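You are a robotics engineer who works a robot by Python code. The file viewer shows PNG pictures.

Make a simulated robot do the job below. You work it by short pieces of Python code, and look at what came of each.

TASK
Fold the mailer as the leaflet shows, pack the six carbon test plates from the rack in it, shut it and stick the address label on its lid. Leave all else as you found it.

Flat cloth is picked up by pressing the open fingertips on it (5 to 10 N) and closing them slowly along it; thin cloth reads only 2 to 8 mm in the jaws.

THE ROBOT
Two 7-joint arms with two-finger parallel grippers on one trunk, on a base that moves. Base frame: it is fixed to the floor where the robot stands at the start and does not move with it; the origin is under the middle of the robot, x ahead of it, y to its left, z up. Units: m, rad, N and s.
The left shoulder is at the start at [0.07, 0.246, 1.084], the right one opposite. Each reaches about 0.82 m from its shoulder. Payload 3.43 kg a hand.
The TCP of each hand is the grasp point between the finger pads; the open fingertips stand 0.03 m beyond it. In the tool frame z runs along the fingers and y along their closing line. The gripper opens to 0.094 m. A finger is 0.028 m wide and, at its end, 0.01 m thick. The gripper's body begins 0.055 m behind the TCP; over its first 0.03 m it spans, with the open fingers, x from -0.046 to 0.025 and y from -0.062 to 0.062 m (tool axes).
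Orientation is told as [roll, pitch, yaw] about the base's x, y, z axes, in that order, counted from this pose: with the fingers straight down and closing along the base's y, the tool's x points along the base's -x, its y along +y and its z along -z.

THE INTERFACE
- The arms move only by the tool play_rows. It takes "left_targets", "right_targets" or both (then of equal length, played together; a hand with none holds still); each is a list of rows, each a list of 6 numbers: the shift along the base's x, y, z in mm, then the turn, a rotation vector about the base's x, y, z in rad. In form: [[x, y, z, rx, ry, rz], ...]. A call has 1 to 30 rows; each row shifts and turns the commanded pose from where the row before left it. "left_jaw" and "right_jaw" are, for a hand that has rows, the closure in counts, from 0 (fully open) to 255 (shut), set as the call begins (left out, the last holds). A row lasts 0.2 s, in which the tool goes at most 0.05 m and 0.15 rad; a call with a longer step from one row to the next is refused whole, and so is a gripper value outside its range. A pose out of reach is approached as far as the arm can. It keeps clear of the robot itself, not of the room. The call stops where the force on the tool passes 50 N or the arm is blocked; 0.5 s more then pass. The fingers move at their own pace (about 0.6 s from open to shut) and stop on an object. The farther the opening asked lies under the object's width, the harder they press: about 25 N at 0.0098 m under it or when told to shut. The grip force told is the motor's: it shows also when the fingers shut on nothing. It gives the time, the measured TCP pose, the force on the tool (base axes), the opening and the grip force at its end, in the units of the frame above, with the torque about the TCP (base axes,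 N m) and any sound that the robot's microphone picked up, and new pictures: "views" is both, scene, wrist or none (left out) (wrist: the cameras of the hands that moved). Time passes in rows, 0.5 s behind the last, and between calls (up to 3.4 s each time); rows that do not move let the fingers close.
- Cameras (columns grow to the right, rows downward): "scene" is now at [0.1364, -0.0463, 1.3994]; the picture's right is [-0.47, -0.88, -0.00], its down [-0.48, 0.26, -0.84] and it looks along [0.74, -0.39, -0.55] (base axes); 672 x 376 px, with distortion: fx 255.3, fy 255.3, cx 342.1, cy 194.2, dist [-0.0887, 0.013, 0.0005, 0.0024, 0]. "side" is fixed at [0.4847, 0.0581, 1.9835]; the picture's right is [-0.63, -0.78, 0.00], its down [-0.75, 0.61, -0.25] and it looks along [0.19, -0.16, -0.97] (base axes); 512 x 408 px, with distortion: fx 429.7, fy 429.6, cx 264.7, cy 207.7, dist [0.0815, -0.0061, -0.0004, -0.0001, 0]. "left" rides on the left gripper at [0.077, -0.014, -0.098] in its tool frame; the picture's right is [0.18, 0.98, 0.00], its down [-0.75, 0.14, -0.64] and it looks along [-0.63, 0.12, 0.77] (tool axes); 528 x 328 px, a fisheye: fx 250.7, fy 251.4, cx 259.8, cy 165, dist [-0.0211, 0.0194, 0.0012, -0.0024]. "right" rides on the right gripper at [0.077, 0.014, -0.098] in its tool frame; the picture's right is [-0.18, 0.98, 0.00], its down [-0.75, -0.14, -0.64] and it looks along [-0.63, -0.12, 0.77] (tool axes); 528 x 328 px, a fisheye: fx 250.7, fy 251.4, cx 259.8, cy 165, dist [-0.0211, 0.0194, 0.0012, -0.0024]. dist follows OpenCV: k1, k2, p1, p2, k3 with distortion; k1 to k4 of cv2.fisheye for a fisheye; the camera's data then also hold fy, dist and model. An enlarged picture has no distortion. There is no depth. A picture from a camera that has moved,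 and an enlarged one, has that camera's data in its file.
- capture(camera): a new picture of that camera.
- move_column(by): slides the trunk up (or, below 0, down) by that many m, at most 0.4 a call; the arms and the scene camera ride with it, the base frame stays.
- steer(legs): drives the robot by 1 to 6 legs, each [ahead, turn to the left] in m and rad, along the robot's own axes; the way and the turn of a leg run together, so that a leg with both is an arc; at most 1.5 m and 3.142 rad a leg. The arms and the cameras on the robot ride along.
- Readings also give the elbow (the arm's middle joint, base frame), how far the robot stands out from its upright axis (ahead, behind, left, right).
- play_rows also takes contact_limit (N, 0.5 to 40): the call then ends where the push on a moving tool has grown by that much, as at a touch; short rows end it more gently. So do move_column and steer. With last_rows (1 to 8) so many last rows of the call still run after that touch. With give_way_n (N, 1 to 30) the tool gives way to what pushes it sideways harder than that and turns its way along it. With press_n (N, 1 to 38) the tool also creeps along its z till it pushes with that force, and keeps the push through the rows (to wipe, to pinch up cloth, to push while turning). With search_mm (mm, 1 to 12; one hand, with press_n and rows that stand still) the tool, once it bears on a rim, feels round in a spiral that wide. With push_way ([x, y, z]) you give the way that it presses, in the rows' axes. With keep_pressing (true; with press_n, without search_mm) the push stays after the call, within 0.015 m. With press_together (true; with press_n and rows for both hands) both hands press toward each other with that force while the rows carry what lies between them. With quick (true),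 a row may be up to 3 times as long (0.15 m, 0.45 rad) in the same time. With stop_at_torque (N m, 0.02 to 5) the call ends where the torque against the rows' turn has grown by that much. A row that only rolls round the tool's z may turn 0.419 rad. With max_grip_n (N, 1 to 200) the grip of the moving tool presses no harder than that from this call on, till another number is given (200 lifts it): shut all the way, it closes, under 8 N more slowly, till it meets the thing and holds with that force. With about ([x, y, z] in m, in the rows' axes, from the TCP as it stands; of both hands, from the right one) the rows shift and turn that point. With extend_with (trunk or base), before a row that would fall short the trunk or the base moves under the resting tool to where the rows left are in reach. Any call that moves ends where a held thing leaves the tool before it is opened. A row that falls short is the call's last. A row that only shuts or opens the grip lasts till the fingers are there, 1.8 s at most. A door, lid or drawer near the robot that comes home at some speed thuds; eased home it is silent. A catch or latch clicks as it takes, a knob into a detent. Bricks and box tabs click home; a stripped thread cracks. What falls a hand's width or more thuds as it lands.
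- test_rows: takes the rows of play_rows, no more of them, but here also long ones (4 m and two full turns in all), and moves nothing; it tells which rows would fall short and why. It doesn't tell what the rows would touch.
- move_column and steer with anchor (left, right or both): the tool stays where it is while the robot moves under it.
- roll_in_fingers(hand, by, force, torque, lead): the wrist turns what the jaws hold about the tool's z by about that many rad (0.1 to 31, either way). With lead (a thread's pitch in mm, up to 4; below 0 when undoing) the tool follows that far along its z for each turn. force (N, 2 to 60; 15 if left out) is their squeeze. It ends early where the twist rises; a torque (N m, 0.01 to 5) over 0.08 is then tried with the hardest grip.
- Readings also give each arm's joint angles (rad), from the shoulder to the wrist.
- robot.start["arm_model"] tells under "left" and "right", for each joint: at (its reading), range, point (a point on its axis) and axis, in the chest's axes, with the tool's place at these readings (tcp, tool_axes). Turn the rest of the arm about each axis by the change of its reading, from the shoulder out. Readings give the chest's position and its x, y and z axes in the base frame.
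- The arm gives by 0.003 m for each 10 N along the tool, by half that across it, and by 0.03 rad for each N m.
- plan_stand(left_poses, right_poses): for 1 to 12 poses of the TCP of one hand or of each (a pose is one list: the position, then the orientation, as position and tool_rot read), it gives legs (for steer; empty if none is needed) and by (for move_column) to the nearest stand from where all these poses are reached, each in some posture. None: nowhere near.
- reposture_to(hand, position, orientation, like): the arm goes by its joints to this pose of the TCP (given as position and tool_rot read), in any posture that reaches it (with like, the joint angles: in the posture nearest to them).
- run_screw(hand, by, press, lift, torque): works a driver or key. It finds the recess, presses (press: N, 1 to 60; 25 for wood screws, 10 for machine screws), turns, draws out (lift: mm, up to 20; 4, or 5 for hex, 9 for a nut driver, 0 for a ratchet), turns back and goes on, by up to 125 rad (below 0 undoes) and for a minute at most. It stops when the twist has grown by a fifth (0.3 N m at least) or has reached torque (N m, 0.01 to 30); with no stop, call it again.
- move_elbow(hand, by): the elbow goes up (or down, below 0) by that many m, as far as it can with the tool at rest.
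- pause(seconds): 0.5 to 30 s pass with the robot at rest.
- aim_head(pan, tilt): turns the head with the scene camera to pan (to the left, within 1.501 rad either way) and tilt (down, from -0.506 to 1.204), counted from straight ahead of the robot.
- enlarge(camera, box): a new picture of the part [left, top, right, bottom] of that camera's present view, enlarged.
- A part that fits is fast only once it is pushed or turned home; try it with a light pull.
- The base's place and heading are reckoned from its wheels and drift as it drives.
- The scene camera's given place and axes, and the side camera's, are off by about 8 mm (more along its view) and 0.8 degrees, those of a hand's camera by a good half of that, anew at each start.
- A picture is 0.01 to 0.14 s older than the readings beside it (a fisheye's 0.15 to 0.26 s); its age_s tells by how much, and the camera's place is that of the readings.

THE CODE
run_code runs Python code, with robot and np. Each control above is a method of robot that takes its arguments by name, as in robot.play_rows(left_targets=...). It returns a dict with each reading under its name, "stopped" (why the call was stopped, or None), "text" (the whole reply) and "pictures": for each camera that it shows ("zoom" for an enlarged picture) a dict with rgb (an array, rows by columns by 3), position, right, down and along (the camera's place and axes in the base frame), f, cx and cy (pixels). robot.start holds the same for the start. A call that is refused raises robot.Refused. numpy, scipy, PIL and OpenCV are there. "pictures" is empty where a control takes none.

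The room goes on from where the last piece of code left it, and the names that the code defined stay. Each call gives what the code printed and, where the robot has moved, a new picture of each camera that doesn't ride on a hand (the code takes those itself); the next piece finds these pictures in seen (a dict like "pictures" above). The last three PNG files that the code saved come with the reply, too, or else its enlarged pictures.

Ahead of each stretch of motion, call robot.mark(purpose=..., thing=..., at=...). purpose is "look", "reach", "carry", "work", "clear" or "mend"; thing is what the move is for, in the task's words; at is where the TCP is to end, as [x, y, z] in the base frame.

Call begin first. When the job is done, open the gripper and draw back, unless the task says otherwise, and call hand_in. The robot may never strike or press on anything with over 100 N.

Request:
begin()

```text
The code runs in /workdir/runs/start0.
time_s: 0.0
left_position: [0.5864, 0.0003, 1.141]
left_tool_rot: [0.001, -0.001, -0.002]
left_wrist_force: [0.5, -0.1, 0.0]
left_torque: [0.01, -0.01, 0.01]
left_width: 0.0941
left_grasp_force: 0.1
left_joint angles: [2.222, -0.304, 0.518, 0.405, 0.565, -2.253, 1.304]
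left_elbow: [0.3031, 0.1444, 1.226]
right_position: [0.329, -0.4877, 1.1263]
right_tool_rot: [0.0, 0.001, 0.001]
right_wrist_force: [0.3, -0.2, 0.1]
right_torque: [-0.02, -0.01, 0.01]
right_width: 0.0942
right_grasp_force: 0.0
right_joint angles: [2.96, -0.197, -0.937, 1.857, 0.747, -1.602, -0.511]
right_elbow: [0.1375, -0.214, 1.3657]
trunk travel left (down, up): [-0.664, 0.176]
robot x, y, heading: [-0.0017, -0.0013, -0.001]
stands out: [0.641, 0.272, 0.314, 0.548]
chest position: [-0.0003, 0.0005, 1.0854]
chest axes: [[1.0, 0.0, -0.0001], [0.0, 1.0, 0.0001], [0.0001, -0.0001, 1.0]]
head pan, tilt: [-0.49, 0.579]
at 0 s; pictures: scene, side
```

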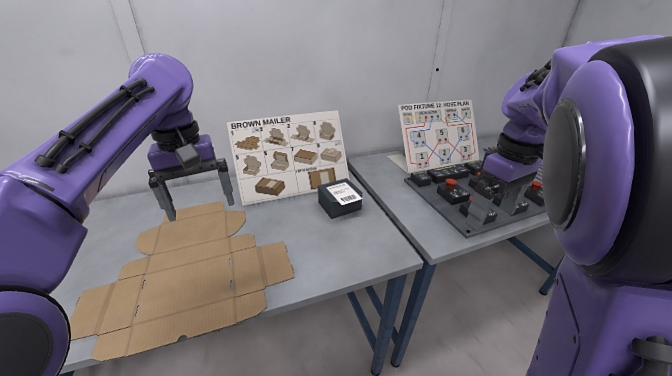

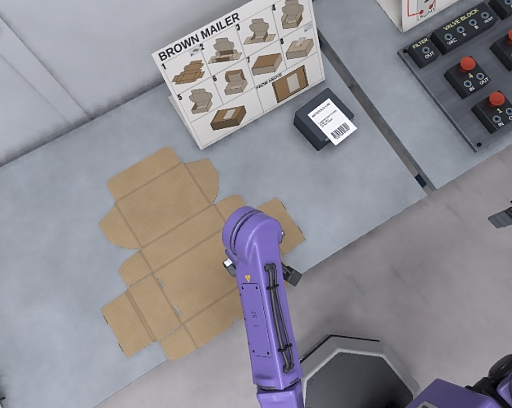

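```python
print(robot.start.keys())
print(robot.start.get("arm_model"))
from PIL import Image
def sv(p,name):
    Image.fromarray(np.asarray(p['rgb']).astype(np.uint8)).save(name)
r=robot.enlarge(camera="side",box=[145,0,335,155])
sv(r['pictures']['zoom'],'z1.png')
print(r['text'])
print({k:v for k,v in r['pictures']['zoom'].items() if k!='rgb'})
r=robot.enlarge(camera="scene",box=[220,105,360,210])
sv(r['pictures']['zoom'],'z2.png')
```

```text
dict_keys(['stopped', 'text', 'time_s', 'left_position', 'left_tool_rot', 'left_wrist_force', 'left_torque', 'left_width', 'left_grasp_force', 'left_joint angles', 'left_elbow', 'right_position', 'right_tool_rot', 'right_wrist_force', 'right_torque', 'right_width', 'right_grasp_force', 'right_joint angles', 'right_elbow', 'trunk travel left (down, up)', 'robot x, y, heading', 'stands out', 'chest position', 'chest axes', 'head pan, tilt', 'pictures', 'arm_model'])
{'left': {'at': [2.22233, -0.30439, 0.51801, 0.40509, 0.56549, -2.25305, 1.30306], 'range': [[-1.15192, 2.96706], [-0.40143, 2.56563], [-2.56563, 2.56563], [0.03491, 2.51327], [-2.86234, 2.86234], [-2.86234, 2.86234], [-3.00197, 3.00197]], 'point': [[0.0699, 0.1772, 0.0001], [0.0699, 0.2464, 0.0], [0.1357, 0.2204, 0.0503], [0.3016, 0.1457, 0.1444], [0.3912, 0.1056, 0.1965], [0.5864, 0.0006, 0.2475], [0.5865, 0.0006, 0.1925]], 'axis': [[0.0, -1.0, 0.0001], [-0.6065, 0.0001, 0.7951], [-0.7585, 0.2997, -0.5787], [0.5074, 0.8288, -0.2359], [-0.8583, 0.4617, -0.2242], [-0.836, -0.2283, 0.4991], [-0.0015, 0.0006, 1.0]], 'slides': [False, False, False, False, False, False, False], 'tcp': [0.5867, 0.0005, 0.0575], 'tool_axes': [[-1.0, 0.0005, -0.0015], [0.0005, 1.0, -0.0006], [0.0015, -0.0006, -1.0]]}, 'right': {'at': [2.96008, -0.1974, -0.93654, 1.85773, 0.74648, -1.60221, -0.51156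], 'range': [[-1.15192, 2.96706], [-0.40143, 2.56563], [-2.56563, 2.56563], [0.03491, 2.51327], [-2.86234, 2.86234], [-2.86234, 2.86234], [-3.00197, 3.00197]], 'point': [[0.0699, -0.1769, 0.0001], [0.0699, -0.2461, 0.0001], [0.0852, -0.2291, 0.0839], [0.1392, -0.2127, 0.2808], [0.2068, -0.3008, 0.2844], [0.3287, -0.4857, 0.233], [0.3288, -0.4857, 0.178]], 'axis': [[0.0, -1.0, 0.0001], [0.9836, 0.0, -0.1804], [0.1769, 0.1963, 0.9645], [0.7714, 0.581, -0.2597], [0.5363, -0.8132, -0.2262], [-0.4236, -0.7553, -0.5001], [0.0004, -0.0003, -1.0]], 'slides': [False, False, False, False, False, False, False], 'tcp': [0.3288, -0.4858, 0.043], 'tool_axes': [[-1.0, -0.0001, -0.0004], [-0.0001, 1.0, -0.0003], [0.0004, -0.0003, -1.0]]}}
2.70 times; it has an f, cx and cy of its own
{'position': array([0.4847, 0.0581, 1.9835]), 'right': array([-0.6308, -0.7759,  0.    ]), 'down': array([-0.7521,  0.6114, -0.2462]), 'along': array([ 0.191 , -0.1553, -0.9692]), 'f': 1160.6, 'cx': 321.7, 'cy': 550.7, 'age_s': 0.098}
at 0 s; pictures: z1.png, z2.png
```

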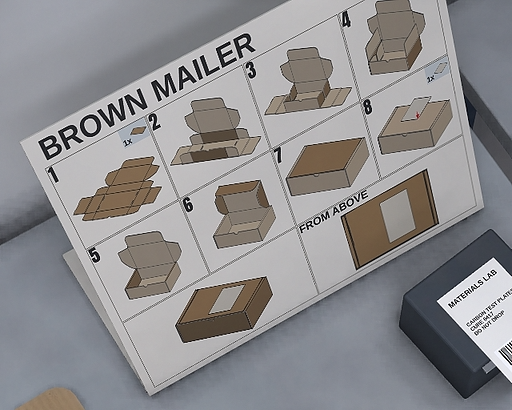

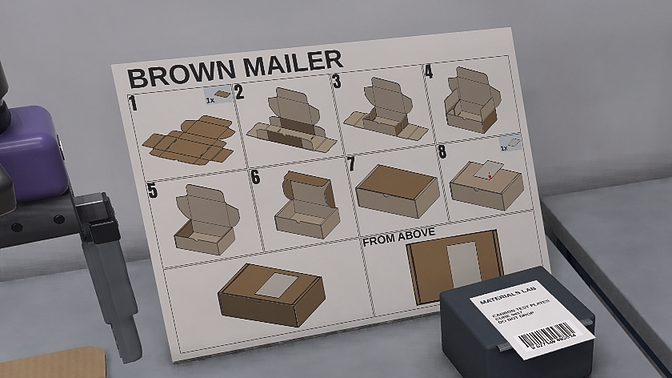

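```python
def zoom(cam,box,name):
    r=robot.enlarge(camera=cam,box=box)
    p=r['pictures']['zoom']
    sv(p,name)
    return p
zoom("scene",[228,116,298,156],'z1.png')
zoom("scene",[280,111,346,151],'z2.png')
zoom("scene",[230,145,300,185],'z3.png');
```

```text
at 0 s; pictures: z1.png, z2.png, z3.png
```

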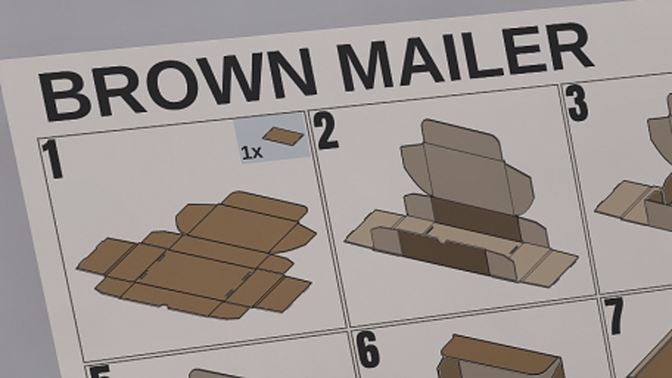

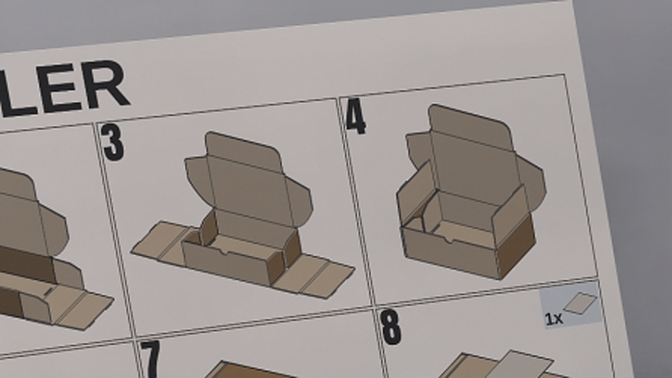

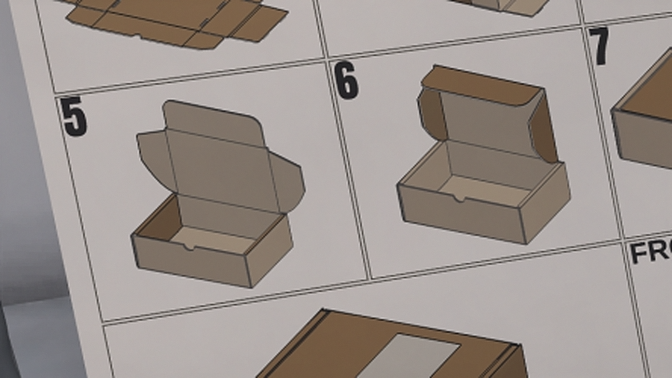

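```python
zoom("scene",[285,135,350,175],'z1.png')
zoom("scene",[250,155,365,215],'z2.png')
zoom("scene",[60,190,310,370],'z3.png');
```

```text
at 0 s; pictures: z1.png, z2.png, z3.png
```

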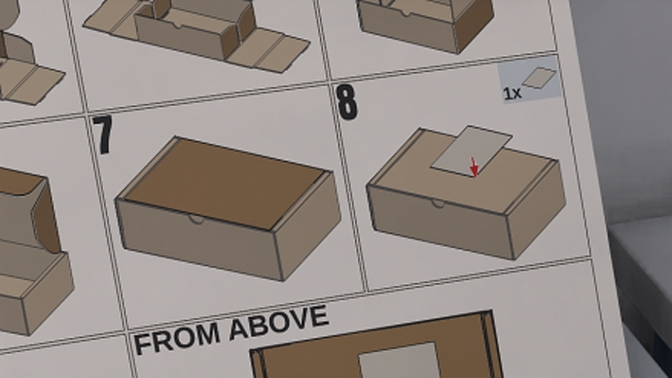

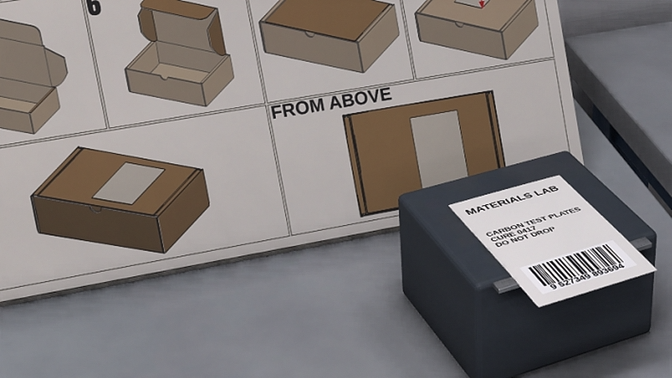

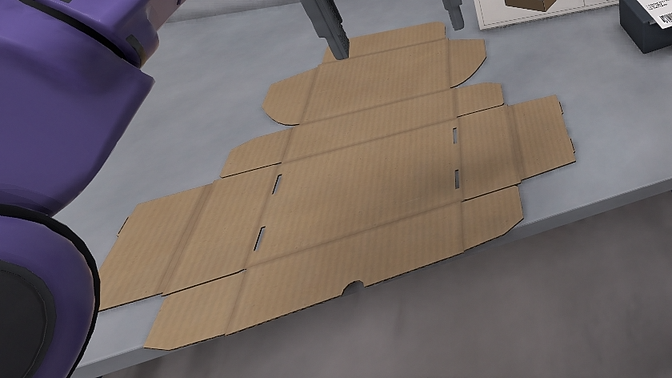

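```python
zoom("side",[85,135,315,370],'z1.png')
zoom("side",[280,75,370,160],'z2.png')
zoom("side",[180,0,335,135],'z3.png');
```

```text
at 0 s; pictures: z1.png, z2.png, z3.png
```

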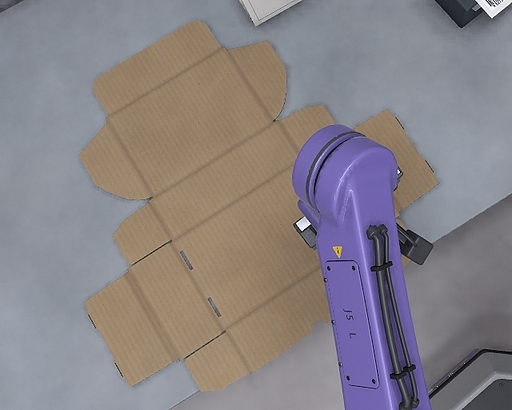

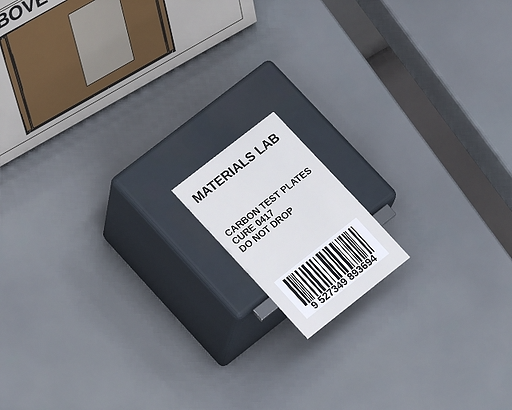

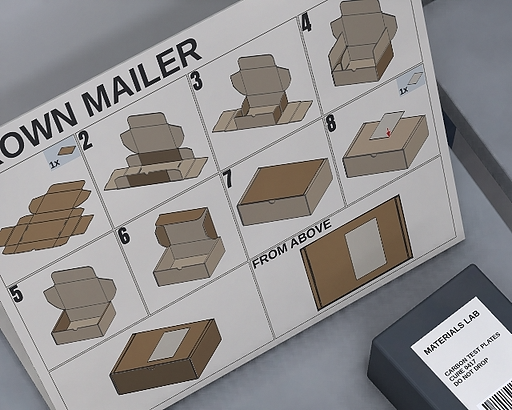

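```python
def cap(cam,name=None):
    r=robot.capture(camera=cam)
    p=r['pictures'][cam]
    if name: sv(p,name)
    return p
L0=cap('left','z1.png'); R0=cap('right','z2.png')
S0=cap('scene'); D0=cap('side')
for p in (L0,R0,S0,D0): print({k:v for k,v in p.items() if k!='rgb'})
import inspect
print([m for m in dir(robot) if not m.startswith('_')])
```

```text
{'position': array([ 0.5092, -0.0146,  1.2371]), 'right': array([-0.1831,  0.9831, -0.0014]), 'down': array([0.7532, 0.1412, 0.6425]), 'along': array([ 0.6318,  0.1166, -0.7664]), 'f': 250.7, 'cx': 259.8, 'cy': 165.0, 'fy': 251.4, 'dist': array([-0.0211,  0.0194,  0.0012, -0.0024]), 'model': 'fisheye', 'age_s': 0.212}
{'position': array([ 0.2529, -0.4702,  1.2251]), 'right': array([ 0.1829,  0.9831, -0.001 ]), 'down': array([ 0.7544, -0.1397,  0.6414]), 'along': array([ 0.6304, -0.1181, -0.7672]), 'f': 250.7, 'cx': 259.8, 'cy': 165.0, 'fy': 251.4, 'dist': array([-0.0211,  0.0194,  0.0012, -0.0024]), 'model': 'fisheye', 'age_s': 0.216}
{'position': array([ 0.1364, -0.0463,  1.3994]), 'right': array([-4.717e-01, -8.817e-01, -1.000e-04]), 'down': array([-0.4827,  0.2583, -0.8368]), 'along': array([ 0.7379, -0.3947, -0.5475]), 'f': 255.3, 'cx': 342.1, 'cy': 194.2, 'fy': 255.3, 'dist': array([-0.0887,  0.013 ,  0.0005,  0.0024,  0.    ]), 'model': 'radial', 'age_s': 0.085}
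{'position': array([0.4847, 0.0581, 1.9835]), 'right': array([-0.6308, -0.7759,  0.    ]), 'down': array([-0.7521,  0.6114, -0.2462]), 'along': array([ 0.191 , -0.1553, -0.9692]), 'f': 429.7, 'cx': 264.7, 'cy': 207.7, 'fy': 429.6, 'dist': array([ 0.0815, -0.0061, -0.0004, -0.0001,  0.    ]), 'model': 'radial', 'age_s': 0.098}
['Refused', 'start']
at 0 s; pictures: z1.png, z2.png
```

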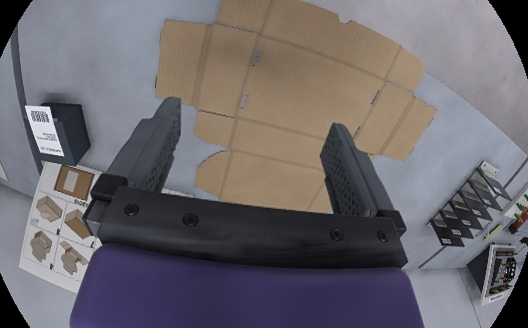

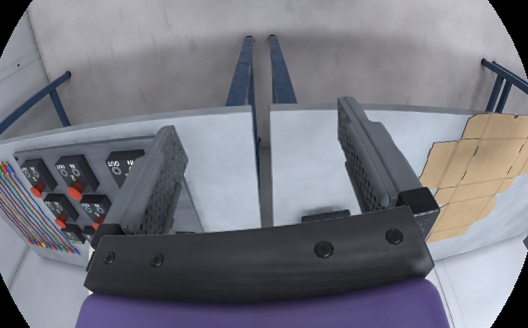

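```python
p=zoom("left",[410,145,528,290],'z1.png')
print({k:v for k,v in p.items() if k!='rgb'})
p=zoom("left",[140,0,450,225],'z2.png')
print({k:v for k,v in p.items() if k!='rgb'})
```

```text
{'position': array([ 0.5092, -0.0146,  1.2371]), 'right': array([-0.1831,  0.9831, -0.0014]), 'down': array([0.7532, 0.1412, 0.6425]), 'along': array([ 0.6318,  0.1166, -0.7664]), 'f': 231.4, 'cx': 31.5, 'cy': 31.5, 'age_s': 0.212}
{'position': array([ 0.5092, -0.0146,  1.2371]), 'right': array([-0.1831,  0.9831, -0.0014]), 'down': array([0.7532, 0.1412, 0.6425]), 'along': array([ 0.6318,  0.1166, -0.7664]), 'f': 290.2, 'cx': 181.5, 'cy': 368.8, 'age_s': 0.212}
at 0 s; pictures: z1.png, z2.png
```

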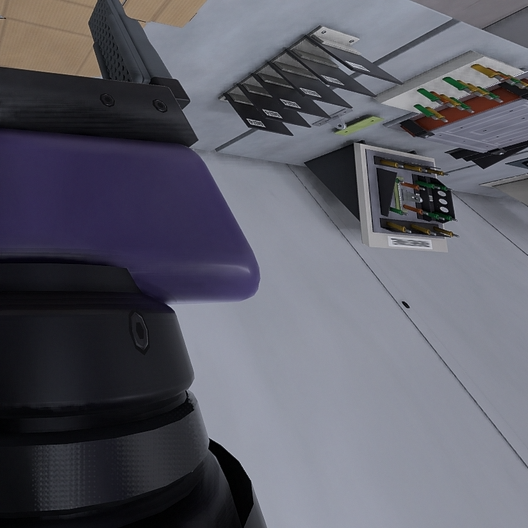

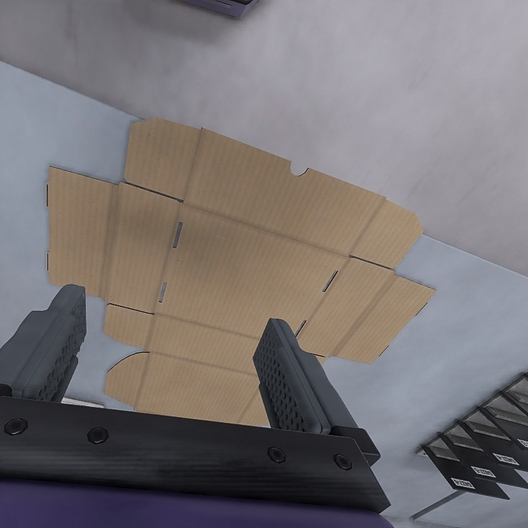

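```python
import cv2
def ray(p,uv):
    uv=np.array(uv,float).reshape(-1,2)
    fx=p['f']; fy=p.get('fy',fx)
    K=np.array([[fx,0,p['cx']],[0,fy,p['cy']],[0,0,1.]])
    if 'dist' in p and p.get('model')=='fisheye':
        n=cv2.fisheye.undistortPoints(uv.reshape(-1,1,2),K,np.array(p['dist'],float)).reshape(-1,2)
    elif 'dist' in p:
        n=cv2.undistortPointsIter(uv.reshape(-1,1,2),K,np.array(p['dist'],float),None,None,(3,100,1e-9)).reshape(-1,2)
    else:
        n=(uv-[p['cx'],p['cy']])/[fx,fy]
    d=n[:,:1]*np.array(p['right'])+n[:,1:]*np.array(p['down'])+np.array(p['along'])
    return d/np.linalg.norm(d,axis=1,keepdims=True)
def proj(p,X):
    X=np.array(X,float).reshape(-1,3)-np.array(p['position'])
    c=np.stack([X@p['right'],X@p['down'],X@p['along']],1)
    fx=p['f']; fy=p.get('fy',fx)
    K=np.array([[fx,0,p['cx']],[0,fy,p['cy']],[0,0,1.]])
    if 'dist' in p and p.get('model')=='fisheye':
        r=np.hypot(c[:,0],c[:,1]); th=np.arctan2(r,c[:,2]); k=p['dist']
        td=th*(1+k[0]*th**2+k[1]*th**4+k[2]*th**6+k[3]*th**8)
        s=td/np.maximum(r,1e-12)
        return np.stack([c[:,0]*s*fx+p['cx'],c[:,1]*s*fy+p['cy']],1)
    elif 'dist' in p:
        return cv2.projectPoints(c,np.zeros(3),np.zeros(3),K,np.array(p['dist'],float))[0].reshape(-1,2)
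    return c[:,:2]/c[:,2:]*[fx,fy]+[p['cx'],p['cy']]
def onz(p,uv,z):
    d=ray(p,uv); o=np.array(p['position'])
    return o+d*((z-o[2])/d[:,2:3])
def tri(obs):
    A=np.zeros((3,3)); b=np.zeros(3); L=[]
    for p,uv in obs:
        d=ray(p,uv)[0]; o=np.array(p['position']); M=np.eye(3)-np.outer(d,d); A+=M; b+=M@o; L.append((M,o))
    X=np.linalg.solve(A,b)
    return X,[round(float(np.linalg.norm(M@(X-o))),4) for M,o in L]
np.set_printoptions(precision=4,suppress=True,linewidth=160)
Dz=zoom("side",[85,135,315,370],'z1.png')
Sz=zoom("scene",[60,190,310,370],'z2.png')
Lz=zoom("left",[140,0,450,225],'z3.png')
pts={'slotLback':((186,259),(277,184),(331,281)),
'slotLfront':((214,307),(259,238),None),
'slotRback':(None,(455,135),(162,292)),
'slotRfront':(None,(457,179),(177,235)),
'Lwingback':((84,303),(134,204),None),
'Rwingback':((389,109),(557,96),(48,283)),
'Rwingfront':((439,183),(577,161),(50,167)),
}
pts['slotLback']=((186,259),(277,184),(301,329))
pts['slotLfront']=((214,307),(259,238),(331,281))
for k,v in pts.items():
    obs=[(p,uv) for p,uv in zip((Dz,Sz,Lz),v) if uv]
    print(k,tri(obs))
```

```text
slotLback (array([0.7142, 0.2134, 0.8658]), [0.0052, 0.0112, 0.0102])
slotLfront (array([0.6342, 0.2207, 0.8664]), [0.0036, 0.0116, 0.0106])
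slotRback (array([ 0.6721, -0.004 ,  0.8921]), [0.0058, 0.0058])
slotRfront (array([0.6052, 0.0043, 0.879 ]), [0.0068, 0.0068])
Lwingback (array([0.7523, 0.3618, 0.8846]), [0.0068, 0.0068])
Rwingback (array([ 0.7037, -0.1597,  0.8681]), [0.0051, 0.0055, 0.0037])
Rwingfront (array([ 0.5693, -0.1453,  0.865 ]), [0.0046, 0.0047, 0.0015])
at 0 s; pictures: z1.png, z2.png, z3.png
```

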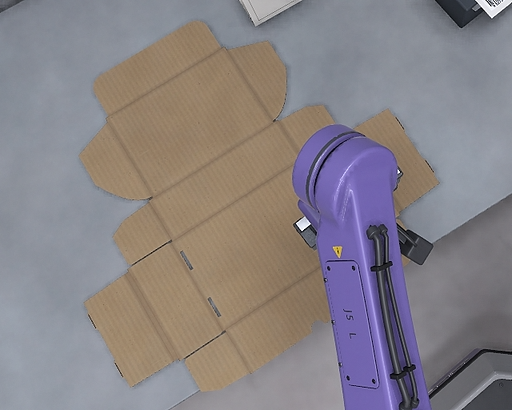

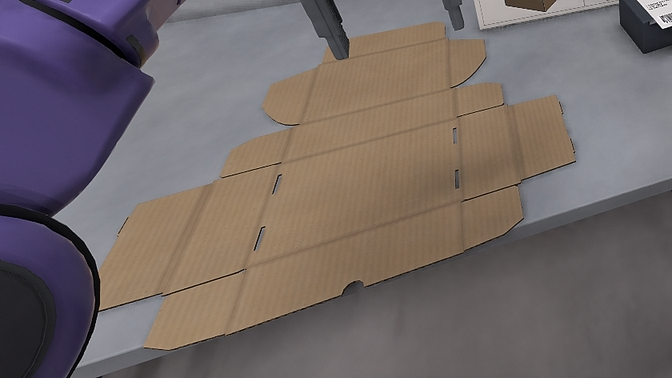

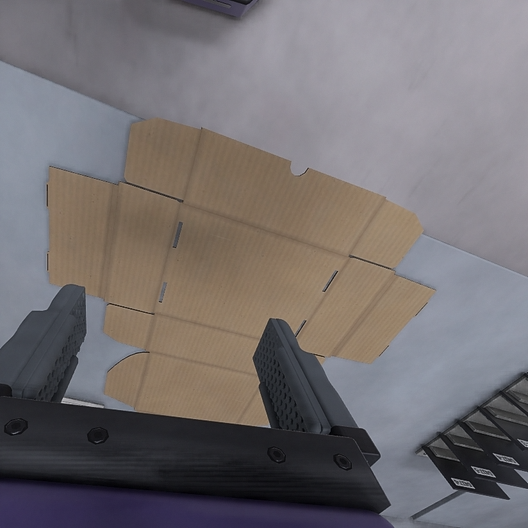

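```python
def ortho(p,z,xr,yr,res=0.001,grid=0.05):
    xs=np.arange(xr[1],xr[0],-res); ys=np.arange(yr[1],yr[0],-res)
    X,Y=np.meshgrid(xs,ys,indexing='ij')
    P=np.stack([X.ravel(),Y.ravel(),np.full(X.size,z)],1)
    if 'dist' in p and p.get('model')!='fisheye':
        c=(P-p['position'])@np.stack([p['right'],p['down'],p['along']],1)
        x=c[:,0]/c[:,2]; y=c[:,1]/c[:,2]; k1,k2,p1,p2,k3=p['dist']; r2=x*x+y*y
        s=1+k1*r2+k2*r2*r2+k3*r2**3
        uv=np.stack([(x*s+2*p1*x*y+p2*(r2+2*x*x))*p['f']+p['cx'],(y*s+p1*(r2+2*y*y)+2*p2*x*y)*p['fy']+p['cy']],1)
    else: uv=proj(p,P)
    im=cv2.remap(np.asarray(p['rgb']).astype(np.uint8),uv[:,0].reshape(X.shape).astype(np.float32),uv[:,1].reshape(X.shape).astype(np.float32),cv2.INTER_CUBIC)
    im=np.ascontiguousarray(im)
    if grid:
        for x in np.arange(np.ceil(xr[0]/grid)*grid,xr[1],grid):
            r=int(round((xr[1]-x)/res)); 
            cv2.putText(im,'%.2f'%x,(0,r),0,0.35,(255,255,0),1)
            for y in np.arange(np.ceil(yr[0]/grid)*grid,yr[1],grid):
                c=int(round((yr[1]-y)/res)); cv2.drawMarker(im,(c,r),(255,0,0),0,5,1)
        for y in np.arange(np.ceil(yr[0]/grid)*grid,yr[1],grid):
            c=int(round((yr[1]-y)/res)); cv2.putText(im,'%.2f'%y,(c-12,10),0,0.35,(255,255,0),1)
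    return im
def svi(im,name): Image.fromarray(im).save(name)
for p,n in ((Dz,'z1.png'),(Sz,'z2.png'),(L0,'z3.png')):
    svi(ortho(p,0.87,(0.45,1.1),(-0.25,0.65)),n)
```

```text
at 0 s; pictures: z1.png, z2.png, z3.png
```

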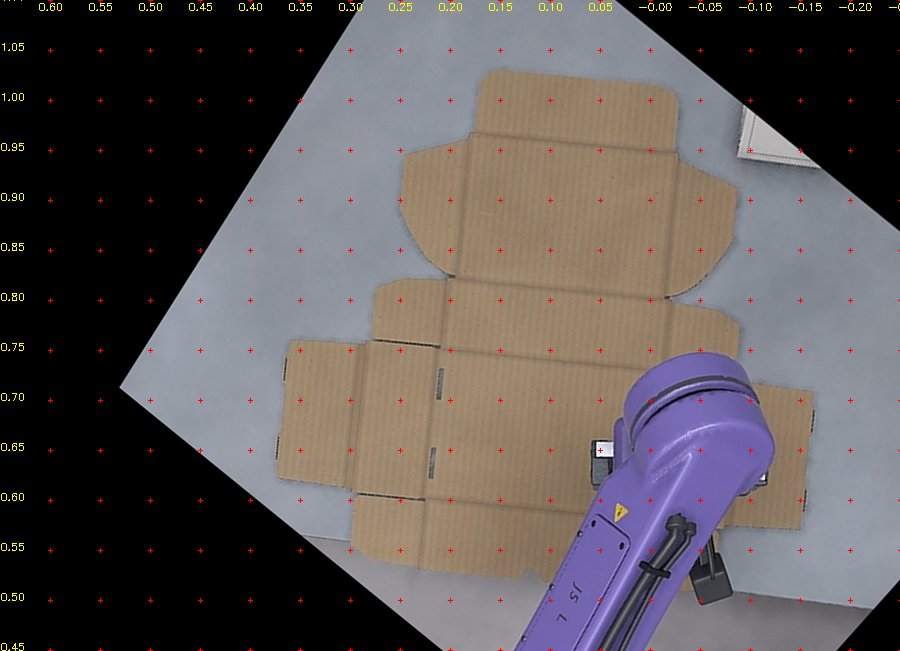

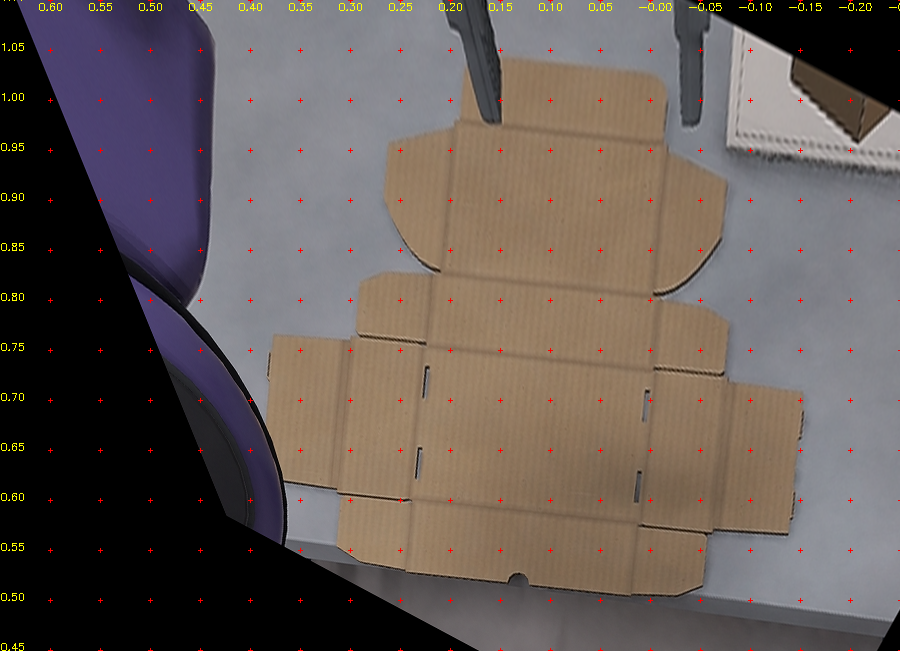

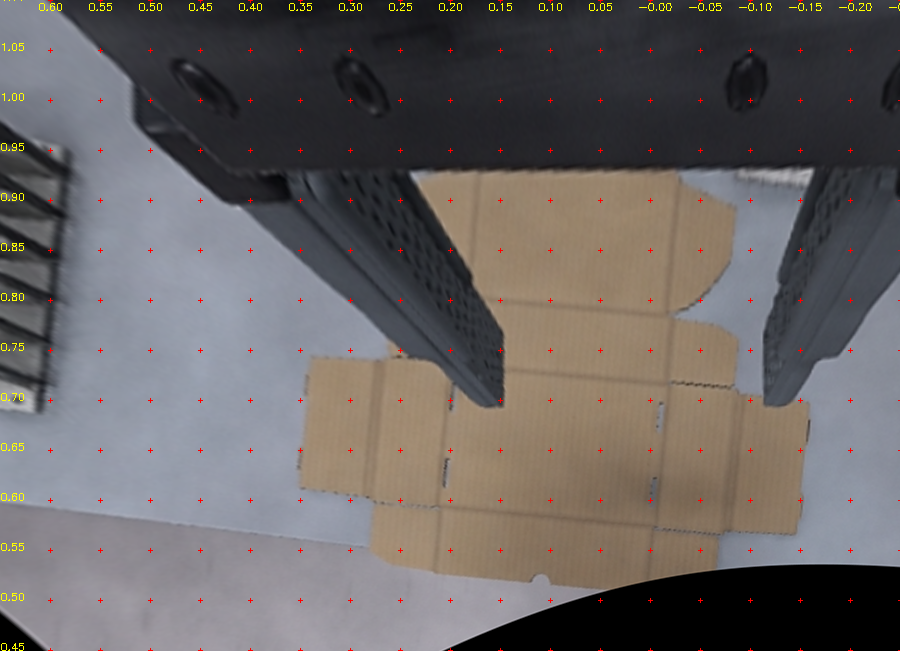

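```python
zoom("scene",[215,230,310,295],'z1.png')
zoom("scene",[60,270,170,370],'z2.png')
zoom("scene",[130,190,255,265],'z3.png');
```

```text
at 0 s; pictures: z1.png, z2.png, z3.png
```

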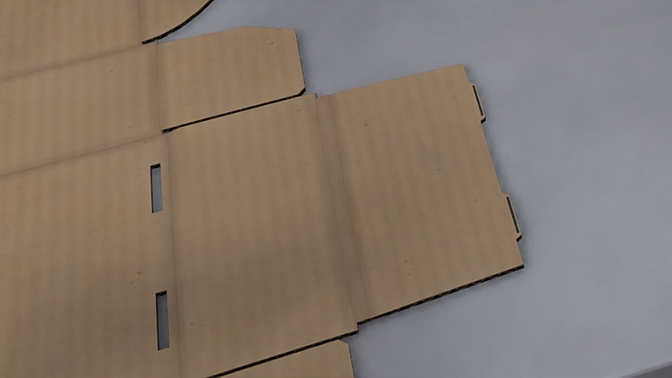

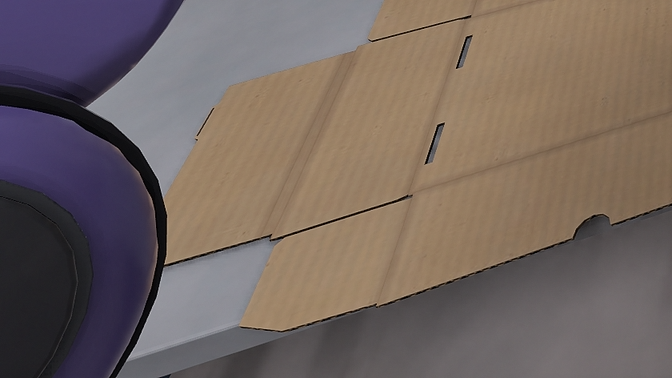

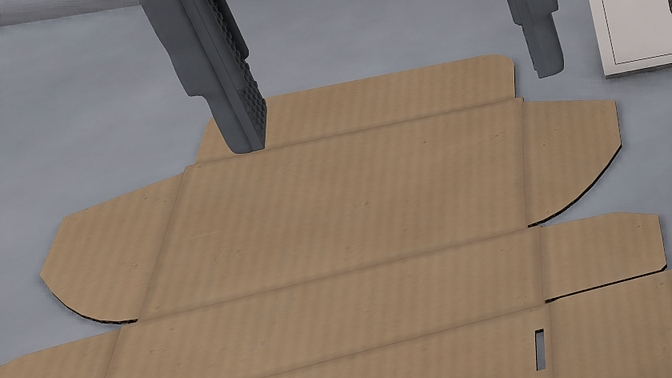

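```python
zoom("scene",[140,155,250,230],'z1.png')
zoom("left",[425,165,515,255],'z2.png')
zoom("right",[320,85,440,225],'z3.png');
```

```text
at 0 s; pictures: z1.png, z2.png, z3.png
```

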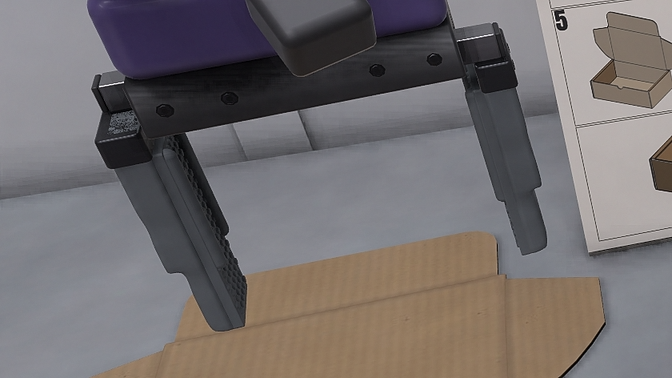

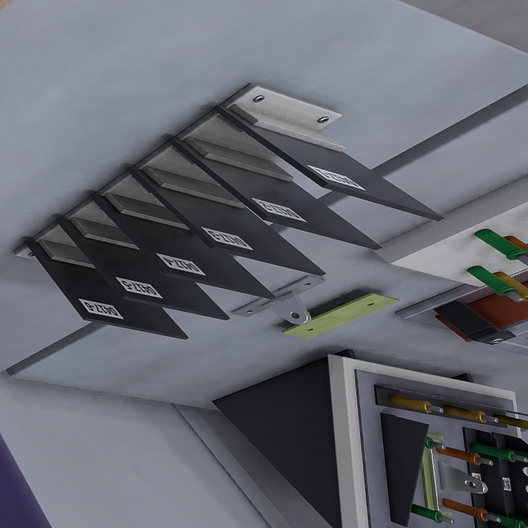

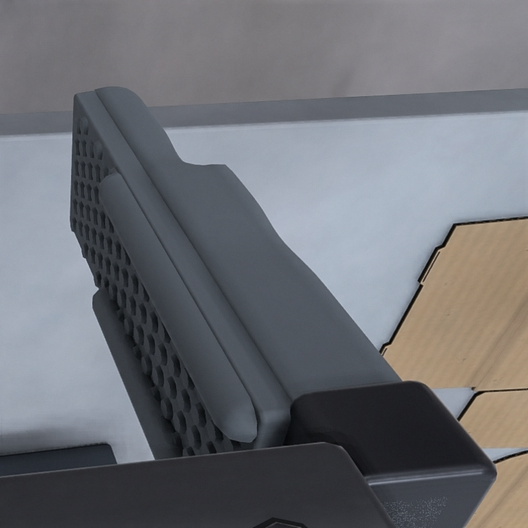

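```python
Rz=zoom("left",[425,165,515,255],'z1.png')
print({k:v for k,v in Rz.items() if k!='rgb'})
for zt in (0.85,0.86):
    B=onz(Rz,[(218,105),(170,138),(128,165),(92,192),(57,216),(25,238),(250,84),(342,113),(14,252)],zt+0.005)
    print(B)
    # top near corner lies over the bottom near corner
    for b,t,t2 in ((B[0],(325,187),(443,217)),(B[1],(272,222),(381,247)),(B[5],(85,320),(188,337))):
        d=ray(Rz,t)[0]; o=Rz['position']; s=((b-o)[:2]@d[:2])/(d[:2]@d[:2]); T=o+s*d
        T2=onz(Rz,t2,T[2])[0]
        print('top',T,T2,np.linalg.norm(T2-T))
print(onz(D0,[(330,336),(382,341),(303,356),(418,380)],0.25))
zoom("side",[270,300,512,408],'z2.png');
```

```text
{'position': array([ 0.5092, -0.0146,  1.2371]), 'right': array([-0.1831,  0.9831, -0.0014]), 'down': array([0.7532, 0.1412, 0.6425]), 'along': array([ 0.6318,  0.1166, -0.7664]), 'f': 536.5, 'cx': -418.7, 'cy': 97.4, 'age_s': 0.212}
[[0.7233 0.6325 0.855 ]
 [0.7684 0.626  0.855 ]
 [0.8097 0.6174 0.855 ]
 [0.8539 0.6144 0.855 ]
 [0.8976 0.6081 0.855 ]
 [0.9414 0.6018 0.855 ]
 [0.6967 0.6375 0.855 ]
 [0.7101 0.7574 0.855 ]
 [0.9692 0.6088 0.855 ]]
top [0.7258 0.6316 0.9529] [0.739  0.7703 0.9529] 0.139284901669445
top [0.7678 0.6263 0.9568] [0.7798 0.7567 0.9568] 0.1309420471667682
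top [0.9423 0.6012 0.9561] [0.9538 0.7398 0.9561] 0.1390632118095686
[[0.7177 0.6156 0.865 ]
 [0.7616 0.6093 0.865 ]
 [0.8018 0.6009 0.865 ]
 [0.8448 0.5979 0.865 ]
 [0.8875 0.5918 0.865 ]
 [0.9301 0.5857 0.865 ]
 [0.6918 0.6205 0.865 ]
 [0.7048 0.7372 0.865 ]
 [0.9572 0.5925 0.865 ]]
top [0.7201 0.6147 0.9603] [0.733  0.7498 0.9603] 0.1356396543082975
top [0.761  0.6095 0.9641] [0.7727 0.7365 0.9641] 0.12751514198051436
top [0.931  0.5851 0.9634] [0.9422 0.72   0.9634] 0.1354237663290773
[[ 0.2738 -0.0935  0.25  ]
 [ 0.1372 -0.2358  0.25  ]
 [ 0.2842  0.0338  0.25  ]
 [-0.0433 -0.2447  0.25  ]]
at 0 s; pictures: z1.png, z2.png
```

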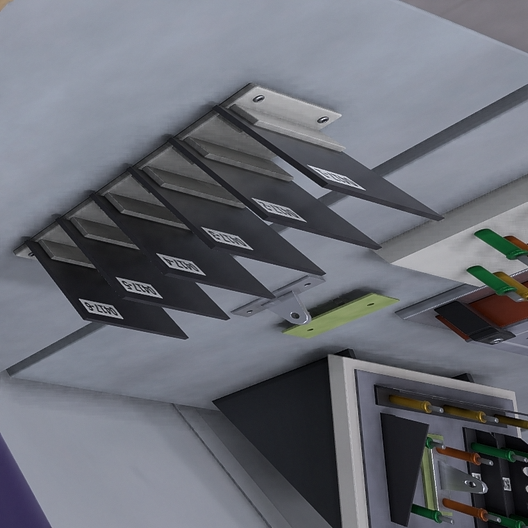

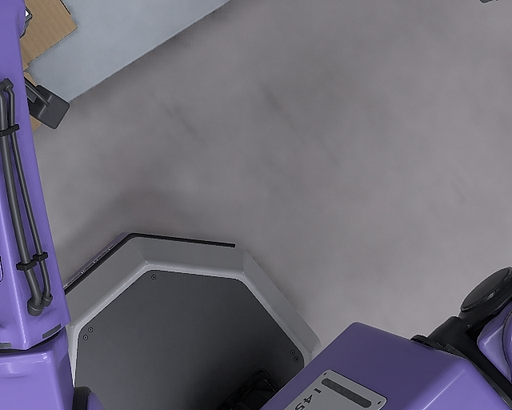

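```python
def zq(cam,box):
    return robot.enlarge(camera=cam,box=[int(round(b)) for b in box])['pictures']['zoom']
def tiles(cam,box,w,h,ov=6):
    T=[]
    nx=int(np.ceil((box[2]-box[0]-ov)/(w-ov))); ny=int(np.ceil((box[3]-box[1]-ov)/(h-ov)))
    for x in np.linspace(box[0],box[2]-w,nx):
        for y in np.linspace(box[1],box[3]-h,ny):
            T.append(zq(cam,[x,y,x+w,y+h]))
    return T
def mosaic(T,o,eu,ev,ur,vr,res=0.0005,grid=0.02):
    us=np.arange(ur[1],ur[0],-res); vs=np.arange(vr[1],vr[0],-res)
    U,V=np.meshgrid(us,vs,indexing='ij')
    P=np.array(o)+U.reshape(-1,1)*np.array(eu)+V.reshape(-1,1)*np.array(ev)
    out=np.zeros(U.shape+(3,),np.uint8); best=np.zeros(U.shape)
    for p in T:
        uv=proj(p,P); a=uv[:,0].reshape(U.shape).astype(np.float32); b=uv[:,1].reshape(U.shape).astype(np.float32)
        H,W=p['rgb'].shape[:2]
        m=np.minimum(np.minimum(a,W-1-a),np.minimum(b,H-1-b))*p['f']
        im=cv2.remap(np.asarray(p['rgb']).astype(np.uint8),a,b,cv2.INTER_CUBIC)
        k=m>best; out[k]=im[k]; best[k]=m[k]
    if grid:
        for u in np.arange(np.ceil(ur[0]/grid)*grid,ur[1],grid):
            r=int(round((ur[1]-u)/res)); cv2.putText(out,'%d'%round(u*1000),(0,r+4),0,0.35,(255,255,0),1)
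            for v in np.arange(np.ceil(vr[0]/grid)*grid,vr[1],grid):
                cv2.drawMarker(out,(int(round((vr[1]-v)/res)),r),(255,0,0),0,3,1)
        for v in np.arange(np.ceil(vr[0]/grid)*grid,vr[1],grid):
            cv2.putText(out,'%d'%round(v*1000),(int(round((vr[1]-v)/res))-12,10),0,0.35,(255,255,0),1)
    return out
TD=tiles('side',[88,135,318,372],100,80)
TS=tiles('scene',[62,192,305,368],112,63)
a=np.radians(-5.6); eu=np.array([np.cos(a),np.sin(a),0]); ev=np.array([-np.sin(a),np.cos(a),0])
svi(mosaic(TD,(0.669,0.102,0.86),eu,ev,(-0.18,0.38),(-0.29,0.29)),'z1.png')
svi(mosaic(TS,(0.673,0.121,0.86),eu,ev,(-0.18,0.38),(-0.29,0.29)),'z2.png')
```

```text
at 0 s; pictures: z1.png, z2.png
```

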